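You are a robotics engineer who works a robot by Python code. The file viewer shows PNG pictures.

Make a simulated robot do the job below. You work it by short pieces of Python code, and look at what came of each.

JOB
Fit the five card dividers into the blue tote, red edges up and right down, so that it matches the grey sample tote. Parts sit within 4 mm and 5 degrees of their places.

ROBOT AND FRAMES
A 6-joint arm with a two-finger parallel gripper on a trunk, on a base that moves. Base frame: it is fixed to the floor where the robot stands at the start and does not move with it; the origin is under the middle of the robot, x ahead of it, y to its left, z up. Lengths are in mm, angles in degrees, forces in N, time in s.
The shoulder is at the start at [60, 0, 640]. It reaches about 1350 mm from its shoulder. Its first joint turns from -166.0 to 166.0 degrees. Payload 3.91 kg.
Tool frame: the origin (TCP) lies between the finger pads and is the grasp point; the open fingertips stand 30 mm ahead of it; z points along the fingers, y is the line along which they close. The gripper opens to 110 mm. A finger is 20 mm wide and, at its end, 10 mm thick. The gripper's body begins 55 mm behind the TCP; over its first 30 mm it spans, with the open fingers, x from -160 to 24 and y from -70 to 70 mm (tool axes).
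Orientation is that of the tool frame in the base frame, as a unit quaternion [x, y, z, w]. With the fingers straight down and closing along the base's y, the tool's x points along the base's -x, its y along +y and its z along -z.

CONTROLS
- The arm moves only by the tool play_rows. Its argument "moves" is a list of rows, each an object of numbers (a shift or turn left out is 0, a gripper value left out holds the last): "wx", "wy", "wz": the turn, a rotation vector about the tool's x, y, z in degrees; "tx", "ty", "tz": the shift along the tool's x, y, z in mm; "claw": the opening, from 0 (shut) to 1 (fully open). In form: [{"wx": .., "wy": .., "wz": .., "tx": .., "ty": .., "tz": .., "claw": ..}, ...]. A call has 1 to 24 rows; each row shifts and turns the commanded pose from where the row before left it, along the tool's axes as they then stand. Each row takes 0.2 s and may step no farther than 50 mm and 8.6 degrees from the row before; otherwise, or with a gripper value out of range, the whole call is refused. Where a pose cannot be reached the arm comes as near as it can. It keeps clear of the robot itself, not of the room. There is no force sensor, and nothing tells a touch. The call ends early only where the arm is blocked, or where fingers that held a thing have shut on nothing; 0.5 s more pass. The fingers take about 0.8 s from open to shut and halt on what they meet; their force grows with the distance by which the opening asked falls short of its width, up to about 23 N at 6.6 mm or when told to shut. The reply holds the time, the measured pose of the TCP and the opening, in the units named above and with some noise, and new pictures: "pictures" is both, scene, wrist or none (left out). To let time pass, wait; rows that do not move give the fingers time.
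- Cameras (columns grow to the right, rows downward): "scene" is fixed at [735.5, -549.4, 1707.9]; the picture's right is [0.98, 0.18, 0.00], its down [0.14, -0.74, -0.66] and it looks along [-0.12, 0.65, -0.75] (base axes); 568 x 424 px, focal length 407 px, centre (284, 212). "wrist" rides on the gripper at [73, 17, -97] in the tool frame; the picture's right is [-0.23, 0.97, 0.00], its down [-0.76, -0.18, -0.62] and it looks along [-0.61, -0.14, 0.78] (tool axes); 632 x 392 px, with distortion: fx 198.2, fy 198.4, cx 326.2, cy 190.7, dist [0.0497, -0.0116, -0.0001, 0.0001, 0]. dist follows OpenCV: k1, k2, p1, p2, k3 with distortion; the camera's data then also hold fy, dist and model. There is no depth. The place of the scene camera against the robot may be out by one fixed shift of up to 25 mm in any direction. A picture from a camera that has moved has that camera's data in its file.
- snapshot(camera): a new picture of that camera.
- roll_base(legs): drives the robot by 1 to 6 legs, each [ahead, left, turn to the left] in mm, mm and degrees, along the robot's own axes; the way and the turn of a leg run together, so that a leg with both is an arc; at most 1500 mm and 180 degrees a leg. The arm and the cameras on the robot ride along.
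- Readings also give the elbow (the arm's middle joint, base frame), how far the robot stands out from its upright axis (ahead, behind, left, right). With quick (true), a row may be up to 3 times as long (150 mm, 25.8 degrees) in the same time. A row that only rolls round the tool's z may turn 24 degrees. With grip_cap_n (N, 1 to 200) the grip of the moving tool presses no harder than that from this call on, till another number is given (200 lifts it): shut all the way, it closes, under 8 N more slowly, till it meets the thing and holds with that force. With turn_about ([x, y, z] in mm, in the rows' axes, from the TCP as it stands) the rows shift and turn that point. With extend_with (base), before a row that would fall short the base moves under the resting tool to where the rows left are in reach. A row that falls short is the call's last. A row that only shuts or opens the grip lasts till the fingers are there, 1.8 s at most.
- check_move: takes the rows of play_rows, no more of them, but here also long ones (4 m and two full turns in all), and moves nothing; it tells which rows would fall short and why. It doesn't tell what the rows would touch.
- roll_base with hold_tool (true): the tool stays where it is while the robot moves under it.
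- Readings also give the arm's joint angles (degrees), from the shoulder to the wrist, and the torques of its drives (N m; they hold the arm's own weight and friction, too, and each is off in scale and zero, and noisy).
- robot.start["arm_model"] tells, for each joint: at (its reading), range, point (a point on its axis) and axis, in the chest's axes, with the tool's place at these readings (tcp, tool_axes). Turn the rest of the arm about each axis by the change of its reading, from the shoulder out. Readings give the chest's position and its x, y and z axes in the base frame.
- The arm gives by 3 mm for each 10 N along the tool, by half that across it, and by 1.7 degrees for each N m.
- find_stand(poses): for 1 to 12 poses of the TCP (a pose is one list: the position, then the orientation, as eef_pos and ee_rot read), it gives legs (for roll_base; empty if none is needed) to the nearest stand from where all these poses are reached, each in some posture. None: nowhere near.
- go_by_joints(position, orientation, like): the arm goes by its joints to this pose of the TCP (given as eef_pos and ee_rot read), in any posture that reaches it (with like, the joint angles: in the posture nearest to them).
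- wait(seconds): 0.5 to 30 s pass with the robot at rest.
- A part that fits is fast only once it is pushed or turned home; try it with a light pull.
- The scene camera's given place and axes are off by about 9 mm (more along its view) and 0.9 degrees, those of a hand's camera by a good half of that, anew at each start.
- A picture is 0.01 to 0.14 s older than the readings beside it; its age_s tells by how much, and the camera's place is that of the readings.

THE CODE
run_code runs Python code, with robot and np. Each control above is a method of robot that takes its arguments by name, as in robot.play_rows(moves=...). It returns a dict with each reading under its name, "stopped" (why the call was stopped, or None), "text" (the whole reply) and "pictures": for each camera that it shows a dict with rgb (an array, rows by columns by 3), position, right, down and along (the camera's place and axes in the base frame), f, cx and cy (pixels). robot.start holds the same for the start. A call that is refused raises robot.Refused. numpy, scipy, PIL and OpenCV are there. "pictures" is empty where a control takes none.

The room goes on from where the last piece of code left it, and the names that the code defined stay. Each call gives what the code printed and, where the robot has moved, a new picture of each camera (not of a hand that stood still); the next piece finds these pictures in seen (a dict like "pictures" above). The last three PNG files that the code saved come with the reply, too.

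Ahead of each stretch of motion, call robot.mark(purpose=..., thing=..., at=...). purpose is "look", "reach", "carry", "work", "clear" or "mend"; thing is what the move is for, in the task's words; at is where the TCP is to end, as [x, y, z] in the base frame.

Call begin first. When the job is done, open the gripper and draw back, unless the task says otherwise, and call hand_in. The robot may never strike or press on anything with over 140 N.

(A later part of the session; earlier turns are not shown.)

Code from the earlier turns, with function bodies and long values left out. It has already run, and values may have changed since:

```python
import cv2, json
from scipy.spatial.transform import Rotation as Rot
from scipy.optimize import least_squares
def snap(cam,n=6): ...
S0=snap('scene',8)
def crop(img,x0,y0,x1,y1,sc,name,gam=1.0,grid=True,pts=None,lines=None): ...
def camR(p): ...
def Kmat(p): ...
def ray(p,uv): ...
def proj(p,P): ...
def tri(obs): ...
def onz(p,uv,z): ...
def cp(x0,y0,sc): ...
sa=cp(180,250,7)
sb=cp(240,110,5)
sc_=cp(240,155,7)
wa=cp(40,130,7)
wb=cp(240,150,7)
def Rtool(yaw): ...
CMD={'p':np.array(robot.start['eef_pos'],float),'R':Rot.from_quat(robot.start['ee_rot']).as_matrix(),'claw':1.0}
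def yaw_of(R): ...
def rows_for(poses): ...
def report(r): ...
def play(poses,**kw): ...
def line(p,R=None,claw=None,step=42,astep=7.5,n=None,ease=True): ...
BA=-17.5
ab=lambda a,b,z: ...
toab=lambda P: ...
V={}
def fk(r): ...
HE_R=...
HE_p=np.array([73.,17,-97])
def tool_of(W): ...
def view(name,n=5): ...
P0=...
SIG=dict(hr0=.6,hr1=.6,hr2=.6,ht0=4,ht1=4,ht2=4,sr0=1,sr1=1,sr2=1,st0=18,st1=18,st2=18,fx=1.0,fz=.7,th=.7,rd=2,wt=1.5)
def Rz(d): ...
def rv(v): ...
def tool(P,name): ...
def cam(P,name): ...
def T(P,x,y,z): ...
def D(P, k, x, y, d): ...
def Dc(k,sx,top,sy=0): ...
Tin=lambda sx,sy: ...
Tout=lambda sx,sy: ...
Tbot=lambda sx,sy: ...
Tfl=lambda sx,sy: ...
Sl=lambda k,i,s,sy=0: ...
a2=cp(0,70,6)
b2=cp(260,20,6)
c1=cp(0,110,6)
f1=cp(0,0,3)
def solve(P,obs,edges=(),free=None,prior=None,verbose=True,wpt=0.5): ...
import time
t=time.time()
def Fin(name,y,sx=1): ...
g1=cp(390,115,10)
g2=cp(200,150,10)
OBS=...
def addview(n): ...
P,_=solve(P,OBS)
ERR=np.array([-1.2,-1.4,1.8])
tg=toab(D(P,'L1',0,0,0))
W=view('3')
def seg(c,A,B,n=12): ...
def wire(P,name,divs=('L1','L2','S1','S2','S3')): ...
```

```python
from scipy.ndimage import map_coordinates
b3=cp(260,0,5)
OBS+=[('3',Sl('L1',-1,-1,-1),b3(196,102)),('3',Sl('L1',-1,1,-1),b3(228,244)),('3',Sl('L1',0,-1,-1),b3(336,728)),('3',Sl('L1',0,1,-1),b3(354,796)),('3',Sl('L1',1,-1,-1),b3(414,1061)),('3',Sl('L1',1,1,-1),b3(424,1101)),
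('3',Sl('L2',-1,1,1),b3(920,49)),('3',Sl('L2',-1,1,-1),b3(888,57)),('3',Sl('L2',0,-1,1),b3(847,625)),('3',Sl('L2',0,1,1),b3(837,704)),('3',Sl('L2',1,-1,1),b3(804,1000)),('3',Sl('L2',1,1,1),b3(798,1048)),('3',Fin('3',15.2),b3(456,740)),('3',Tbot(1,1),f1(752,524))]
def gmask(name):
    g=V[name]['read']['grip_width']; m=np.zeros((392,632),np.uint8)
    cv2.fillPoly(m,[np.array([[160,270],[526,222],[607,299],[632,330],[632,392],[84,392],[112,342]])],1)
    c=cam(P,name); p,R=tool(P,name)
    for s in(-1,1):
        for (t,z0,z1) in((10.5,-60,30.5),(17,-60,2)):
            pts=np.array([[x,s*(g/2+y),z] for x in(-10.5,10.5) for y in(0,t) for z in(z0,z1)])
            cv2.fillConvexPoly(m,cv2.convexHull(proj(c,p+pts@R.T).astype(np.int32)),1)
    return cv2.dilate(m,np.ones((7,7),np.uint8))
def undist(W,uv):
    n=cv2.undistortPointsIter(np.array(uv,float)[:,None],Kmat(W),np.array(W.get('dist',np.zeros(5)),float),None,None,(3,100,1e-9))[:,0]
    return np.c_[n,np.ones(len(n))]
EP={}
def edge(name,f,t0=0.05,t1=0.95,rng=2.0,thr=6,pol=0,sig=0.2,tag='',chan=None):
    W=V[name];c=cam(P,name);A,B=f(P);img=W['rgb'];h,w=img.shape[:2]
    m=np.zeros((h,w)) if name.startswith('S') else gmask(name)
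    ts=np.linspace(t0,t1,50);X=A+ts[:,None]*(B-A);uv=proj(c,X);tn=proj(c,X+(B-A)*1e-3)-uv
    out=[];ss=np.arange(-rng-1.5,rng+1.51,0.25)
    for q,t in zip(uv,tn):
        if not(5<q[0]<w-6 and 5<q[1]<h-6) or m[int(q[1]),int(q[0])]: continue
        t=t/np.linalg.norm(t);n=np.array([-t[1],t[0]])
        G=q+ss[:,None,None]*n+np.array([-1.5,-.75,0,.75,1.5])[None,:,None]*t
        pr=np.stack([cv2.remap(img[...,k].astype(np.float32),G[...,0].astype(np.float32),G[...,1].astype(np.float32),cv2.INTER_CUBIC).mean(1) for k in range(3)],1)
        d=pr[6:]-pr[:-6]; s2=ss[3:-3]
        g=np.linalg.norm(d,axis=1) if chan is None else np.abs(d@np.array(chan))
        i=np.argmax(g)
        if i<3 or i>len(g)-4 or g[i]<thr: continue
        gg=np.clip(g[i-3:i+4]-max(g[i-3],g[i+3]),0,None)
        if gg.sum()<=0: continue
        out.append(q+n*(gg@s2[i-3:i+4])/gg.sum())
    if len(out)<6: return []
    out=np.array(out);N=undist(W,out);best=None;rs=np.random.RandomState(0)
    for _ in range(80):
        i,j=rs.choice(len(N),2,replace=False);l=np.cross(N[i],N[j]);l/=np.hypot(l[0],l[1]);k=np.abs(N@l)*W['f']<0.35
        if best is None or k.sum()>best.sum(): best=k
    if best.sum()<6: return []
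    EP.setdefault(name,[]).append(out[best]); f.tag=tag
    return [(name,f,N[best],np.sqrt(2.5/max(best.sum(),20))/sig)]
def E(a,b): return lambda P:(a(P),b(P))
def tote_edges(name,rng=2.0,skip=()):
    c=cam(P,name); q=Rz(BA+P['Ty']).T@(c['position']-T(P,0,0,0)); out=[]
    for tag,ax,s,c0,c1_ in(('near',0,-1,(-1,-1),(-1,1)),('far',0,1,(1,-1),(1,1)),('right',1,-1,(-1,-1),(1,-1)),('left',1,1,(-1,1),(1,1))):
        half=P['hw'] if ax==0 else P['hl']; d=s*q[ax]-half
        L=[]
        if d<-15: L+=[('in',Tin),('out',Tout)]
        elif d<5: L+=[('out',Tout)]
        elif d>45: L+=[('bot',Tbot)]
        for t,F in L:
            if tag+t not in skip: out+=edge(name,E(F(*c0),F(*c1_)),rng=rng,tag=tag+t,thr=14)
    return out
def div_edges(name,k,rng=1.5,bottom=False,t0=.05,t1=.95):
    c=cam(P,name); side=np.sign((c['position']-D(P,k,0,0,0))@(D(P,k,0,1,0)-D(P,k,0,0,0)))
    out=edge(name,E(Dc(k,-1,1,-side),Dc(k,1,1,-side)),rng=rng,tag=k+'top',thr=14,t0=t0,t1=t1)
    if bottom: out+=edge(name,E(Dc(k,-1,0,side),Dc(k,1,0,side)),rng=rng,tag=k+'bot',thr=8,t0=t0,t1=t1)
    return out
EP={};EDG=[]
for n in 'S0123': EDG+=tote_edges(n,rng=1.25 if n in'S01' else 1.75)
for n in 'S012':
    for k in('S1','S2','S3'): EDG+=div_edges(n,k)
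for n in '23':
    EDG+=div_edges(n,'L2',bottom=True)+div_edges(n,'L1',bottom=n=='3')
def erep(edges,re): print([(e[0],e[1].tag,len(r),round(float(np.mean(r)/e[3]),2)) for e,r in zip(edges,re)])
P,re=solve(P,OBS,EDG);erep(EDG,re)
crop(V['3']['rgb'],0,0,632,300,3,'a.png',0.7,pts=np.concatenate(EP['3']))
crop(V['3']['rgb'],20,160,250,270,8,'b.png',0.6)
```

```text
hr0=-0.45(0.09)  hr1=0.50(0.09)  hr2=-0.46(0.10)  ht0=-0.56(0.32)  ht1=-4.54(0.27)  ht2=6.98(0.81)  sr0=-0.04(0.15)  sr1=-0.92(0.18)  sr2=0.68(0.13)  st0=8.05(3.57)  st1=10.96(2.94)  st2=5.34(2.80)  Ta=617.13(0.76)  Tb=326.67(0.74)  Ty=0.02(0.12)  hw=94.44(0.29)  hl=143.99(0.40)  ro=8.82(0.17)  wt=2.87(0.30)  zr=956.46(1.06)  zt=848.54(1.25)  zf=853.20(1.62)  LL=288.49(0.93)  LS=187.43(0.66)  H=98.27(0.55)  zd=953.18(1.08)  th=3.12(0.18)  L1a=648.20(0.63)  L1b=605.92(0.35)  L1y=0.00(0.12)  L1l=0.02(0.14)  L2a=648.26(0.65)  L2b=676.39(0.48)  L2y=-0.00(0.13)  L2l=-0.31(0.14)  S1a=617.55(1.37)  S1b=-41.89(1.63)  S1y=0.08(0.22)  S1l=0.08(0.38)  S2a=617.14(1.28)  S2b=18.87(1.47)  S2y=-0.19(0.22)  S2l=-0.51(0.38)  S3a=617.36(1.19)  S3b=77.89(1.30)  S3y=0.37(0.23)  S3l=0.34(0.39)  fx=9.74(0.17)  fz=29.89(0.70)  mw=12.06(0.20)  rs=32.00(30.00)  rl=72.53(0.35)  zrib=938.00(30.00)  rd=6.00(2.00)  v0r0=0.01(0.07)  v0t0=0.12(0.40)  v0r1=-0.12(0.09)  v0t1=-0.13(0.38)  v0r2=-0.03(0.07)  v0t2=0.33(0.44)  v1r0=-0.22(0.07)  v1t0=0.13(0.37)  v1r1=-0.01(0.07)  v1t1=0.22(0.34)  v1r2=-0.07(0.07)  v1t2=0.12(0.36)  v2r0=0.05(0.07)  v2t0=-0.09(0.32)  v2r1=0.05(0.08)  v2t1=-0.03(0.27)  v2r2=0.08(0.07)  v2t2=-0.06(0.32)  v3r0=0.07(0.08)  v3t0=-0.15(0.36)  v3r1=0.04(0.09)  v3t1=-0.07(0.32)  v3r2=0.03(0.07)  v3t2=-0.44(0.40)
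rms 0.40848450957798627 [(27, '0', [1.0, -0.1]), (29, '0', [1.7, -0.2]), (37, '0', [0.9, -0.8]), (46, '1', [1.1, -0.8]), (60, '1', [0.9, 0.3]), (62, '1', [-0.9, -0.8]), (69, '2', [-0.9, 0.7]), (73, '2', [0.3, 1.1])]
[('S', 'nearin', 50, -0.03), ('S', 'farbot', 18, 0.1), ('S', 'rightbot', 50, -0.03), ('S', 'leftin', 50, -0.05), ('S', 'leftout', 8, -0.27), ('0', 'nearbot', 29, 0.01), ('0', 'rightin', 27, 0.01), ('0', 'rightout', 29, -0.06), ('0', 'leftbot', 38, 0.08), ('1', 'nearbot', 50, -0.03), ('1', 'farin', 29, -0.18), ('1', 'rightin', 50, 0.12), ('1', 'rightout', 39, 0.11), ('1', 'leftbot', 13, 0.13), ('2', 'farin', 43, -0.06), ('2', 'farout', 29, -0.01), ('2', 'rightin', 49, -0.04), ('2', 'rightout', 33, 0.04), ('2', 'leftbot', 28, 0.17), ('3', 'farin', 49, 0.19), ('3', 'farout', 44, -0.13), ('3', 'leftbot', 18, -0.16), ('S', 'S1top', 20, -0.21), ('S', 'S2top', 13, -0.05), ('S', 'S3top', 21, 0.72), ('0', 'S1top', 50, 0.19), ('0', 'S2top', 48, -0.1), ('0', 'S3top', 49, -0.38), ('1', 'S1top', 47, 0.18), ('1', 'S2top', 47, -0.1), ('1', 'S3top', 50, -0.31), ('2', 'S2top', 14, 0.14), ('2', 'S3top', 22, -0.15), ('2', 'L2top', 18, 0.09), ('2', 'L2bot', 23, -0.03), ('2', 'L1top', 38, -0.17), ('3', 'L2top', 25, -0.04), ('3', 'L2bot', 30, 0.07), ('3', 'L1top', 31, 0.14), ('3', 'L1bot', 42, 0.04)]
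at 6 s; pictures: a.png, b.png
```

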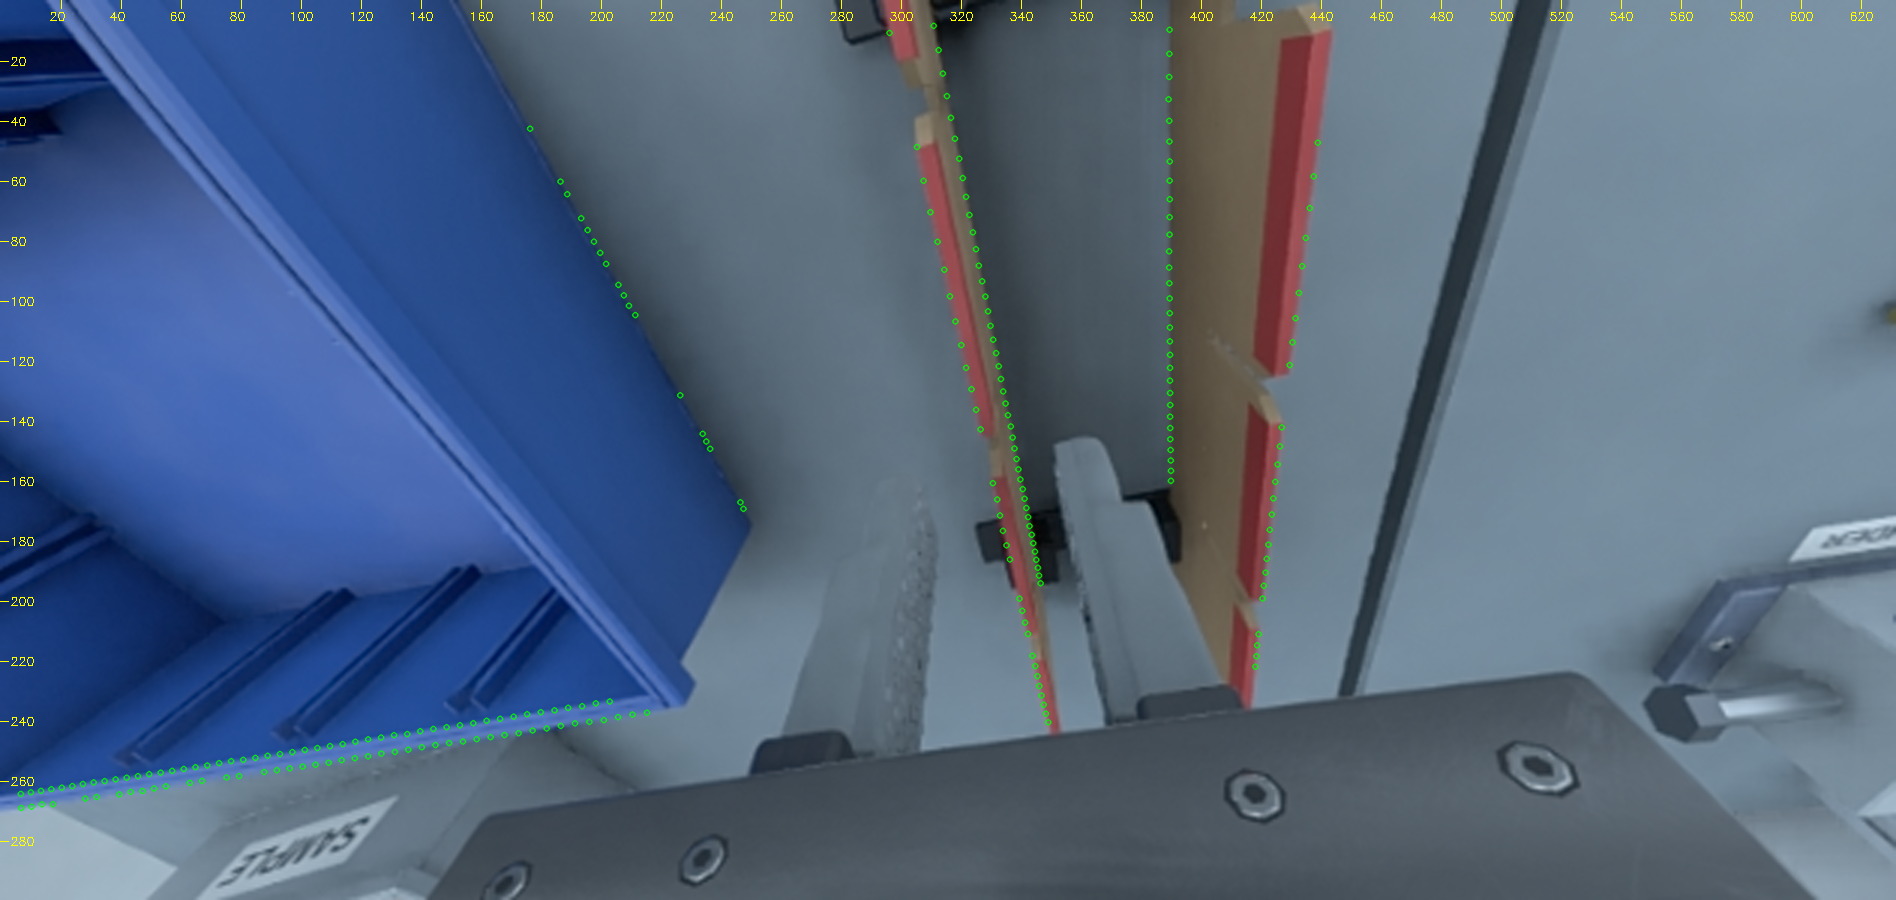

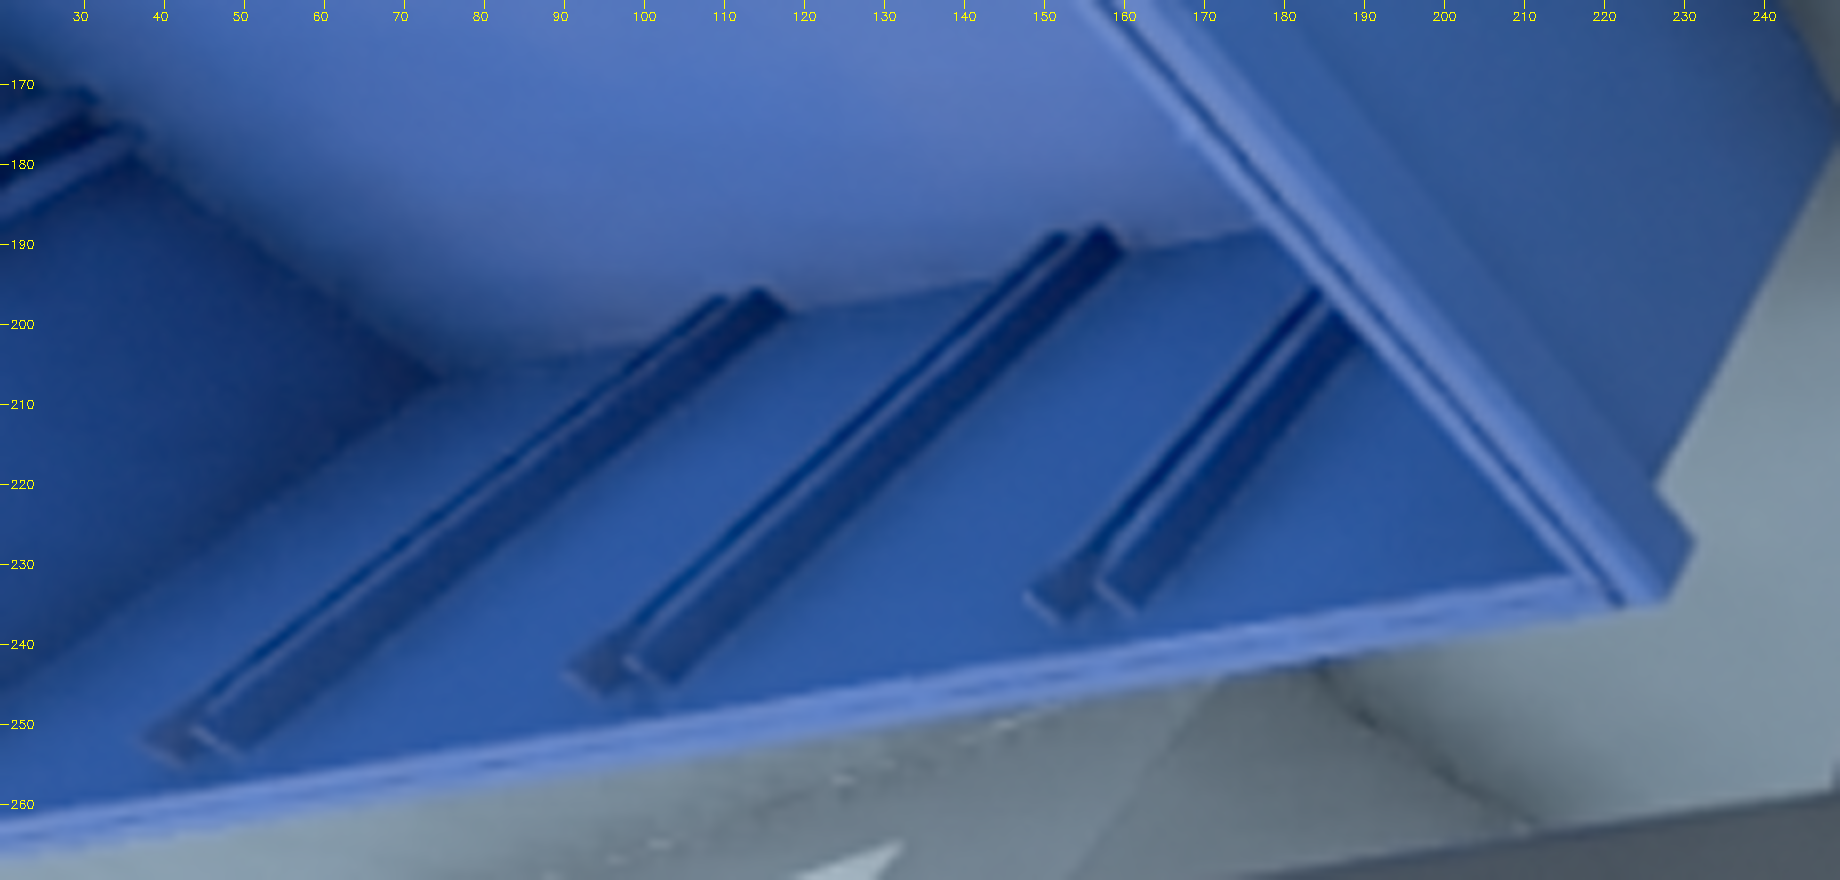

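```python
def rel(name,p_des,R_des=None,gain=1.0):
    # commanded pose that should bring the true tool (as in view name) to the wanted pose
    p,R=tool(P,name); c=V[name]['cmd']
    Rc=c['R'] if R_des is None else Rot.from_rotvec(gain*Rot.from_matrix(R_des@R.T).as_rotvec()).as_matrix()@c['R']
    return c['p']+(np.array(p_des)-p),Rc
fl=lambda v:[round(float(x),1) for x in v]
pg=D(P,'L1',0,0,7)
robot.mark(purpose='reach',thing='first long card divider',at=fl(pg))
pc,Rc=rel('3',pg,Rtool(BA))
r=play(line(pc,Rc,n=3)+[(pc,Rc,0.0)])
W=view('4'); addview('4')
crop(W['rgb'],0,0,632,300,3,'a.png',0.7,lines=wire(P,'4'))
```

```text
t 7.0 stop None pos [801.0, 383.1, 946.5] d [-1.51 -0.53 -0.29] drot [ 0.07  0.34 -0.1 ] yaw -17.72 grip 2.9
   J [-27.4, 23.7, 0.0, 72.0, 0.0, 84.2, 45.0] T [-2.11, -64.77, -0.33, -25.17, -0.87, -0.06, 0.3]
view 4 tool [801.78 381.98 947.15] ab [649.81 605.4  947.15] err ab [-0.2  -1.8   0.35] rot err ab [-0.04  0.17 -0.07] yaw -17.68
at 7 s; pictures: scene, wrist, a.png
```

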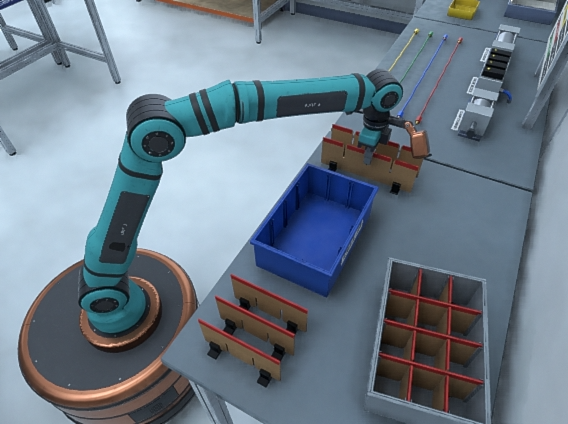

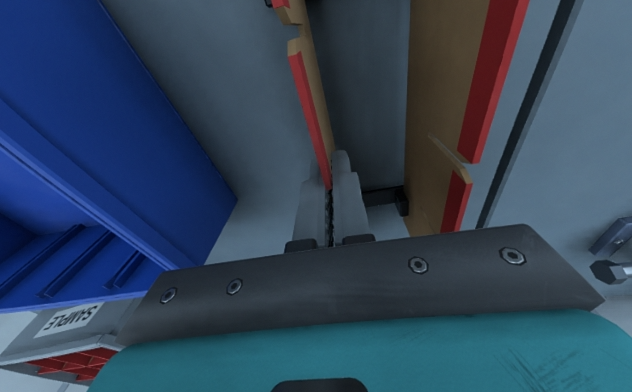

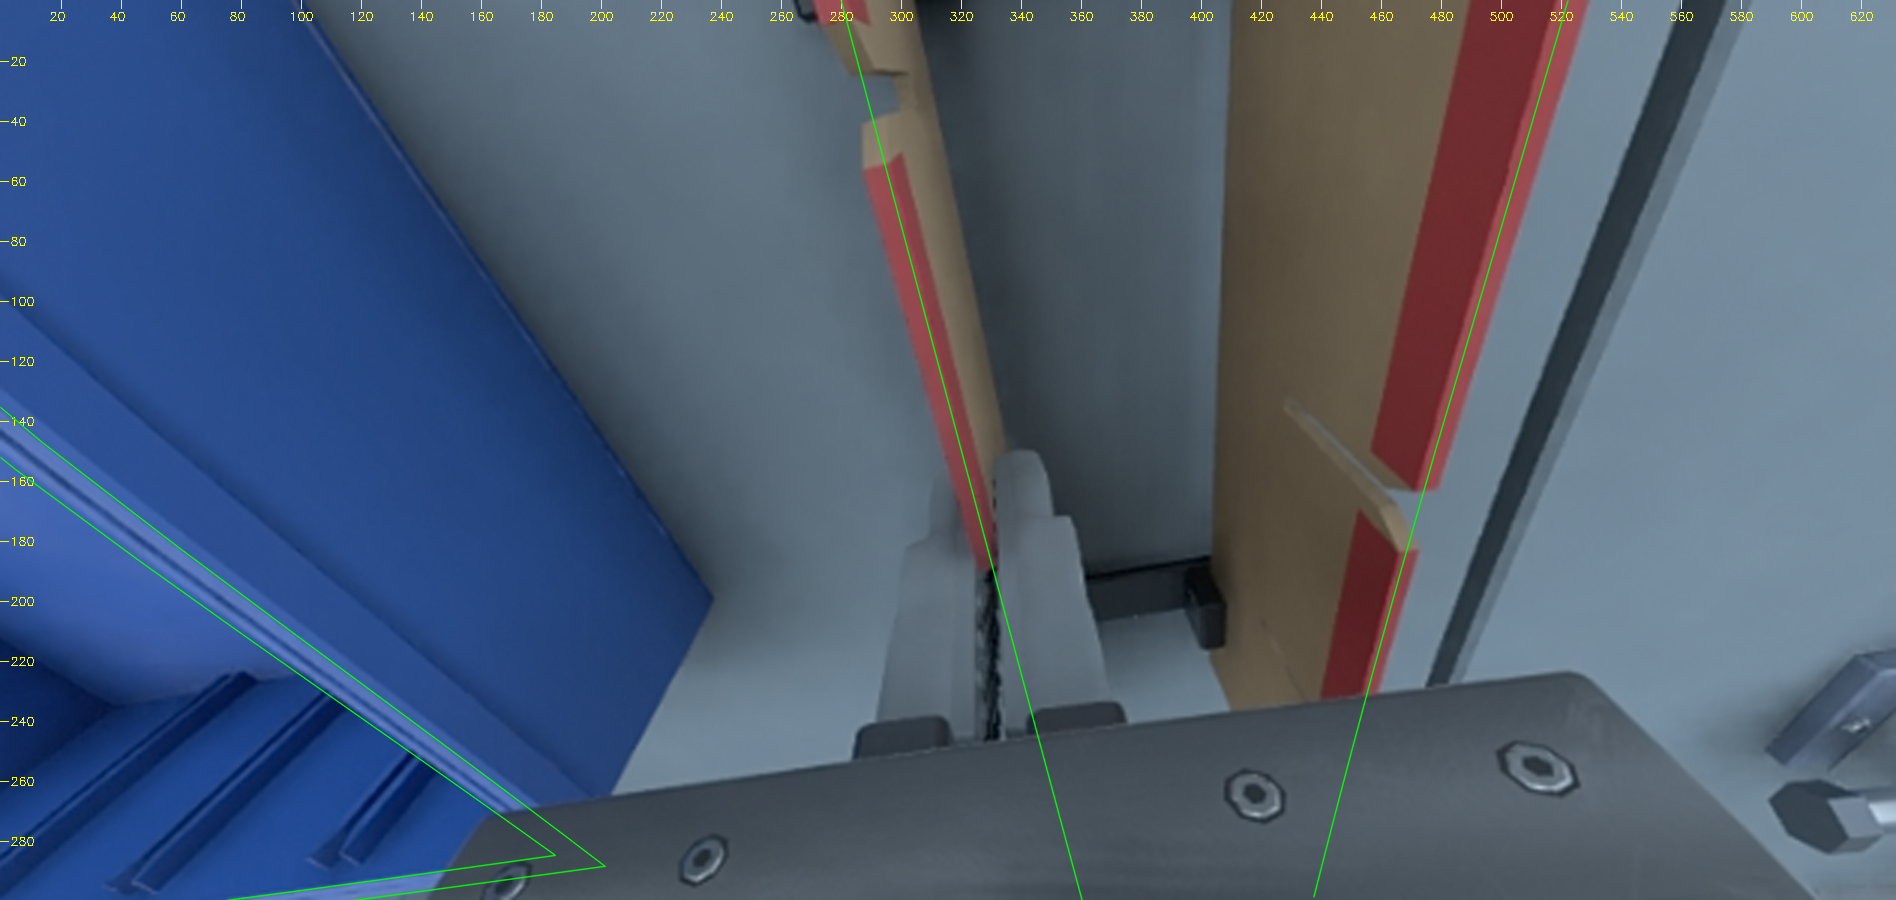

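```python
def curve(ctrl,R1,r0=0.0,r1=1.0,claw=None,step=45,astep=12,n=None):
    # rounded polyline through ctrl (first = present pose); turn between path fractions r0..r1
    pts=[CMD['p']]+[np.array(c[0],float) for c in ctrl]; rad=[0]+[c[1] for c in ctrl]
    path=[pts[0]]
    for i in range(1,len(pts)-1):
        u=pts[i-1]-pts[i];v=pts[i+1]-pts[i];ru,rv_=rad[i] if isinstance(rad[i],tuple) else (rad[i],rad[i])
        A=pts[i]+u/np.linalg.norm(u)*ru;B=pts[i]+v/np.linalg.norm(v)*rv_
        path+=list(np.linspace(path[-1],A,30)[1:])
        path+=[(1-t)**2*A+2*t*(1-t)*pts[i]+t*t*B for t in np.linspace(0,1,30)[1:]]
    path+=list(np.linspace(path[-1],pts[-1],30)[1:]); path=np.array(path)
    s=np.r_[0,np.cumsum(np.linalg.norm(np.diff(path,axis=0),axis=1))];L=s[-1]
    R0=CMD['R'];w=Rot.from_matrix(R0.T@R1).as_rotvec()
    for m in ([n] if n else range(2,25)):
        t=np.arange(1,m+1)/m; e=0.35*t+0.65*(3*t*t-2*t**3)
        f=np.clip((e-r0)/(r1-r0),0,1); f=0.75*f+0.25*(3*f*f-2*f**3)
        if np.diff(np.r_[0,e]).max()*L<=step and np.diff(np.r_[0,f]).max()*np.degrees(np.linalg.norm(w))<=min(astep,8.5): break
    return [(np.array([np.interp(x*L,s,path[:,k]) for k in range(3)]),R0@Rot.from_rotvec(w*y).as_matrix(),claw) for x,y in zip(e,f)]
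def curve2(ctrl,R1,r0=0.0,r1=1.0,claw=None,step=42,astep=8.0):
    d=curve(ctrl,R1,r0,r1,claw,n=600); d=[(CMD['p'],CMD['R'],claw)]+d
    c=[max(np.linalg.norm(b[0]-a[0])/step,np.degrees(Rot.from_matrix(a[1].T@b[1]).magnitude())/astep) for a,b in zip(d[:-1],d[1:])]
    c=np.r_[0,np.cumsum(c)]; m=int(np.ceil(c[-1]+1.6)); m=max(m,4)
    wts=np.ones(m); wts[[0,-1]]=0.4; wts[[1,-2]]=0.8
    q=np.cumsum(wts)/wts.sum()*c[-1]
    return [d[min(600,int(np.searchsorted(c,x-1e-9)))] for x in q[:-1]]+[d[-1]]
def show(ps):
    for p,R,c in ps: print(toab(p),'%.1f'%yaw_of(R),end=' | ')
    print(len(ps))
ERR=np.array([-1.0,-1.4,0.6])
place=T(P,31.6,0,852+92)
hov=T(P,31.6,0,956.5+92+14)-ab(*ERR)
up=CMD['p'].copy();up[2]=1092; ov=hov.copy();ov[2]=1092
ps=curve2([(up,(26,40)),(ov,(50,22)),(hov,0)],Rtool(BA+90-0.05),r0=0.27,r1=0.96)
show(ps); print(robot.check_move(moves=rows_for(ps))['text'])
robot.mark(purpose='carry',thing='first long card divider',at=fl(place))
r=play(ps)
W=view('5'); addview('5'); V['S5']=snap('scene',6)
crop(W['rgb'],0,0,632,300,3,'a.png',0.7,lines=wire(P,'5',('L2',)))
crop(V['S5']['rgb'],240,120,400,305,6,'b.png',0.7)
```

```text
[650.   607.2  962.59] -17.6 | [650.   607.2  994.59] -17.6 | [ 650.   607.2 1033.7] -17.6 | [ 650.    606.72 1071.33] -15.7 | [ 649.98  586.96 1089.82] -8.2 | [ 649.96  561.11 1092.  ] -0.7 | [ 649.94  536.52 1092.  ] 7.0 | [ 649.91  513.7  1092.  ] 14.5 | [ 649.89  491.94 1092.  ] 21.8 | [ 649.87  469.53 1092.  ] 29.5 | [ 649.85  447.66 1092.  ] 36.9 | [ 649.82  424.81 1092.  ] 44.5 | [ 649.8   402.29 1092.  ] 51.7 | [ 649.78  376.9  1091.99] 59.4 | [ 649.75  350.18 1089.52] 66.8 | [ 649.73  329.62 1077.02] 72.4 | [ 649.73  328.08 1061.9 ] 72.4 | 17
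every row is in reach
t 10.9 stop None pos [717.3, 115.9, 1062.6] d [-1.01 -1.62  0.7 ] drot [-0.07  0.09 -0.02] yaw 72.43 grip 2.9
   J [-9.9, 6.8, 0.0, 83.1, 0.0, 90.1, -62.5] T [-2.49, -42.89, -0.18, -25.27, -0.5, -0.06, 0.34]
view 5 tool [ 717.15  113.49 1062.18] ab [ 649.83  323.89 1062.18] err ab [ 0.1  -4.19  0.28] rot err ab [-0.07  0.11 -0.04] yaw 72.41
at 11 s; pictures: scene, wrist, a.png, b.png
```

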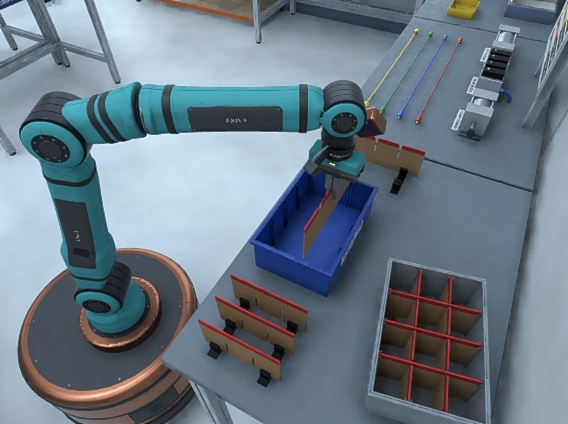

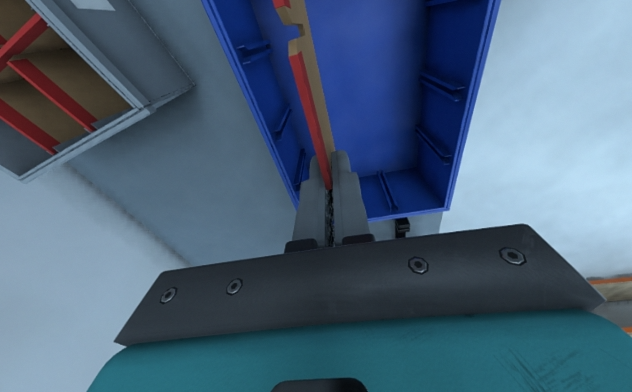

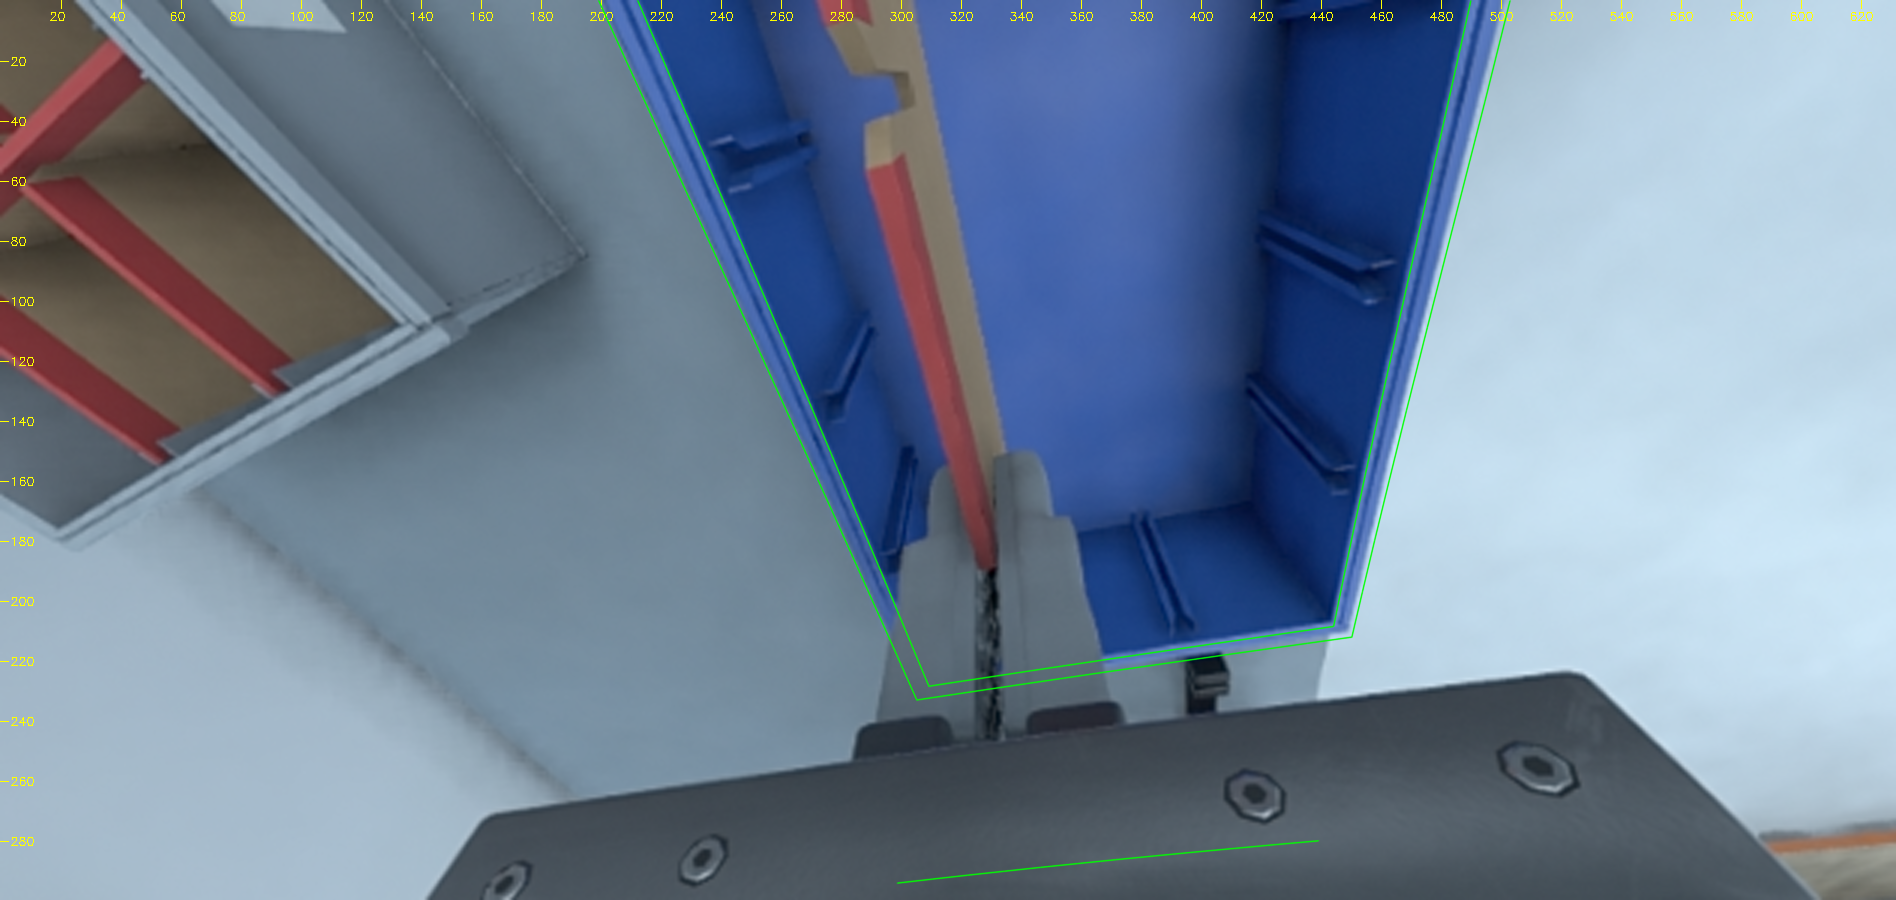

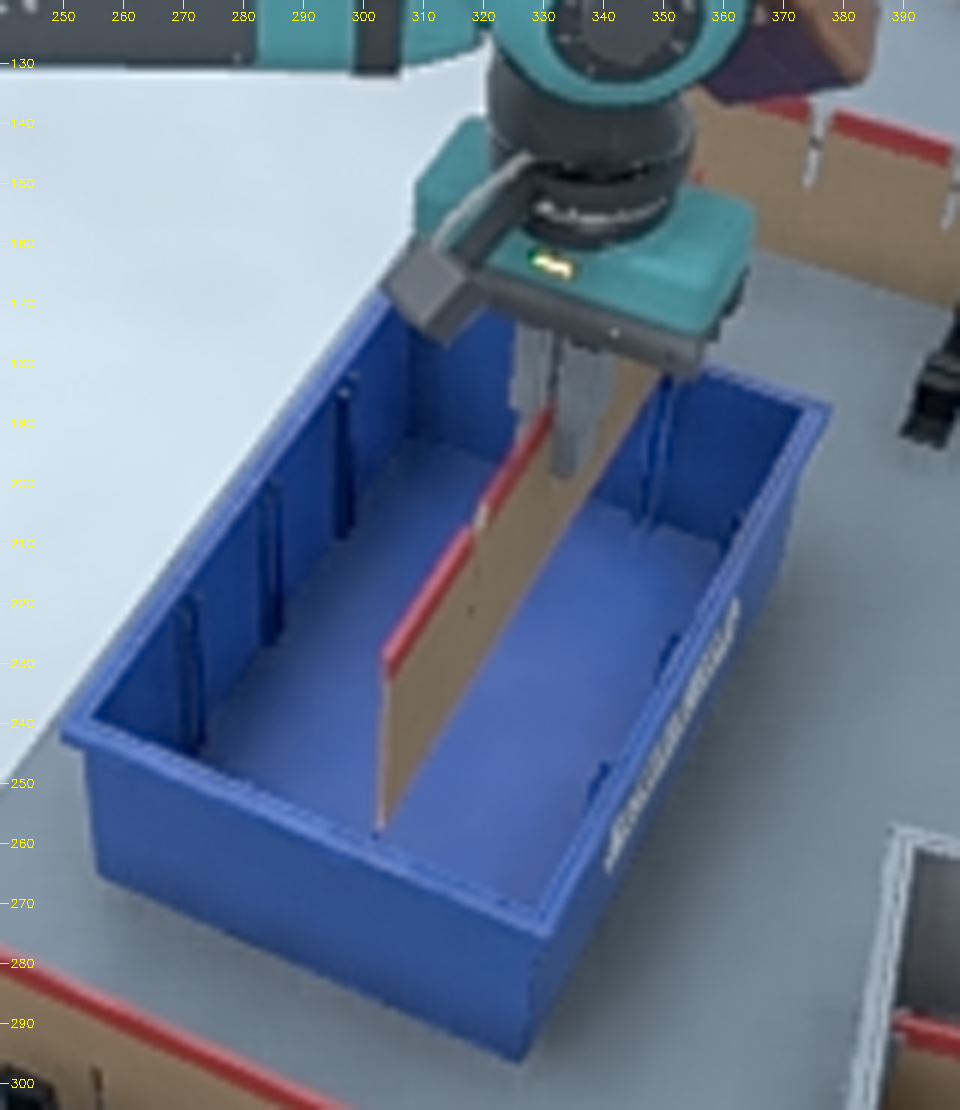

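```python
crop(V['5']['rgb'],215,0,355,200,8,'a.png',0.6)
crop(V['5']['rgb'],360,55,480,235,8,'b.png',0.6)
crop(V['4']['rgb'],260,0,500,220,7,'c.png',0.7)
```

```text
at 11 s; pictures: a.png, b.png, c.png
```

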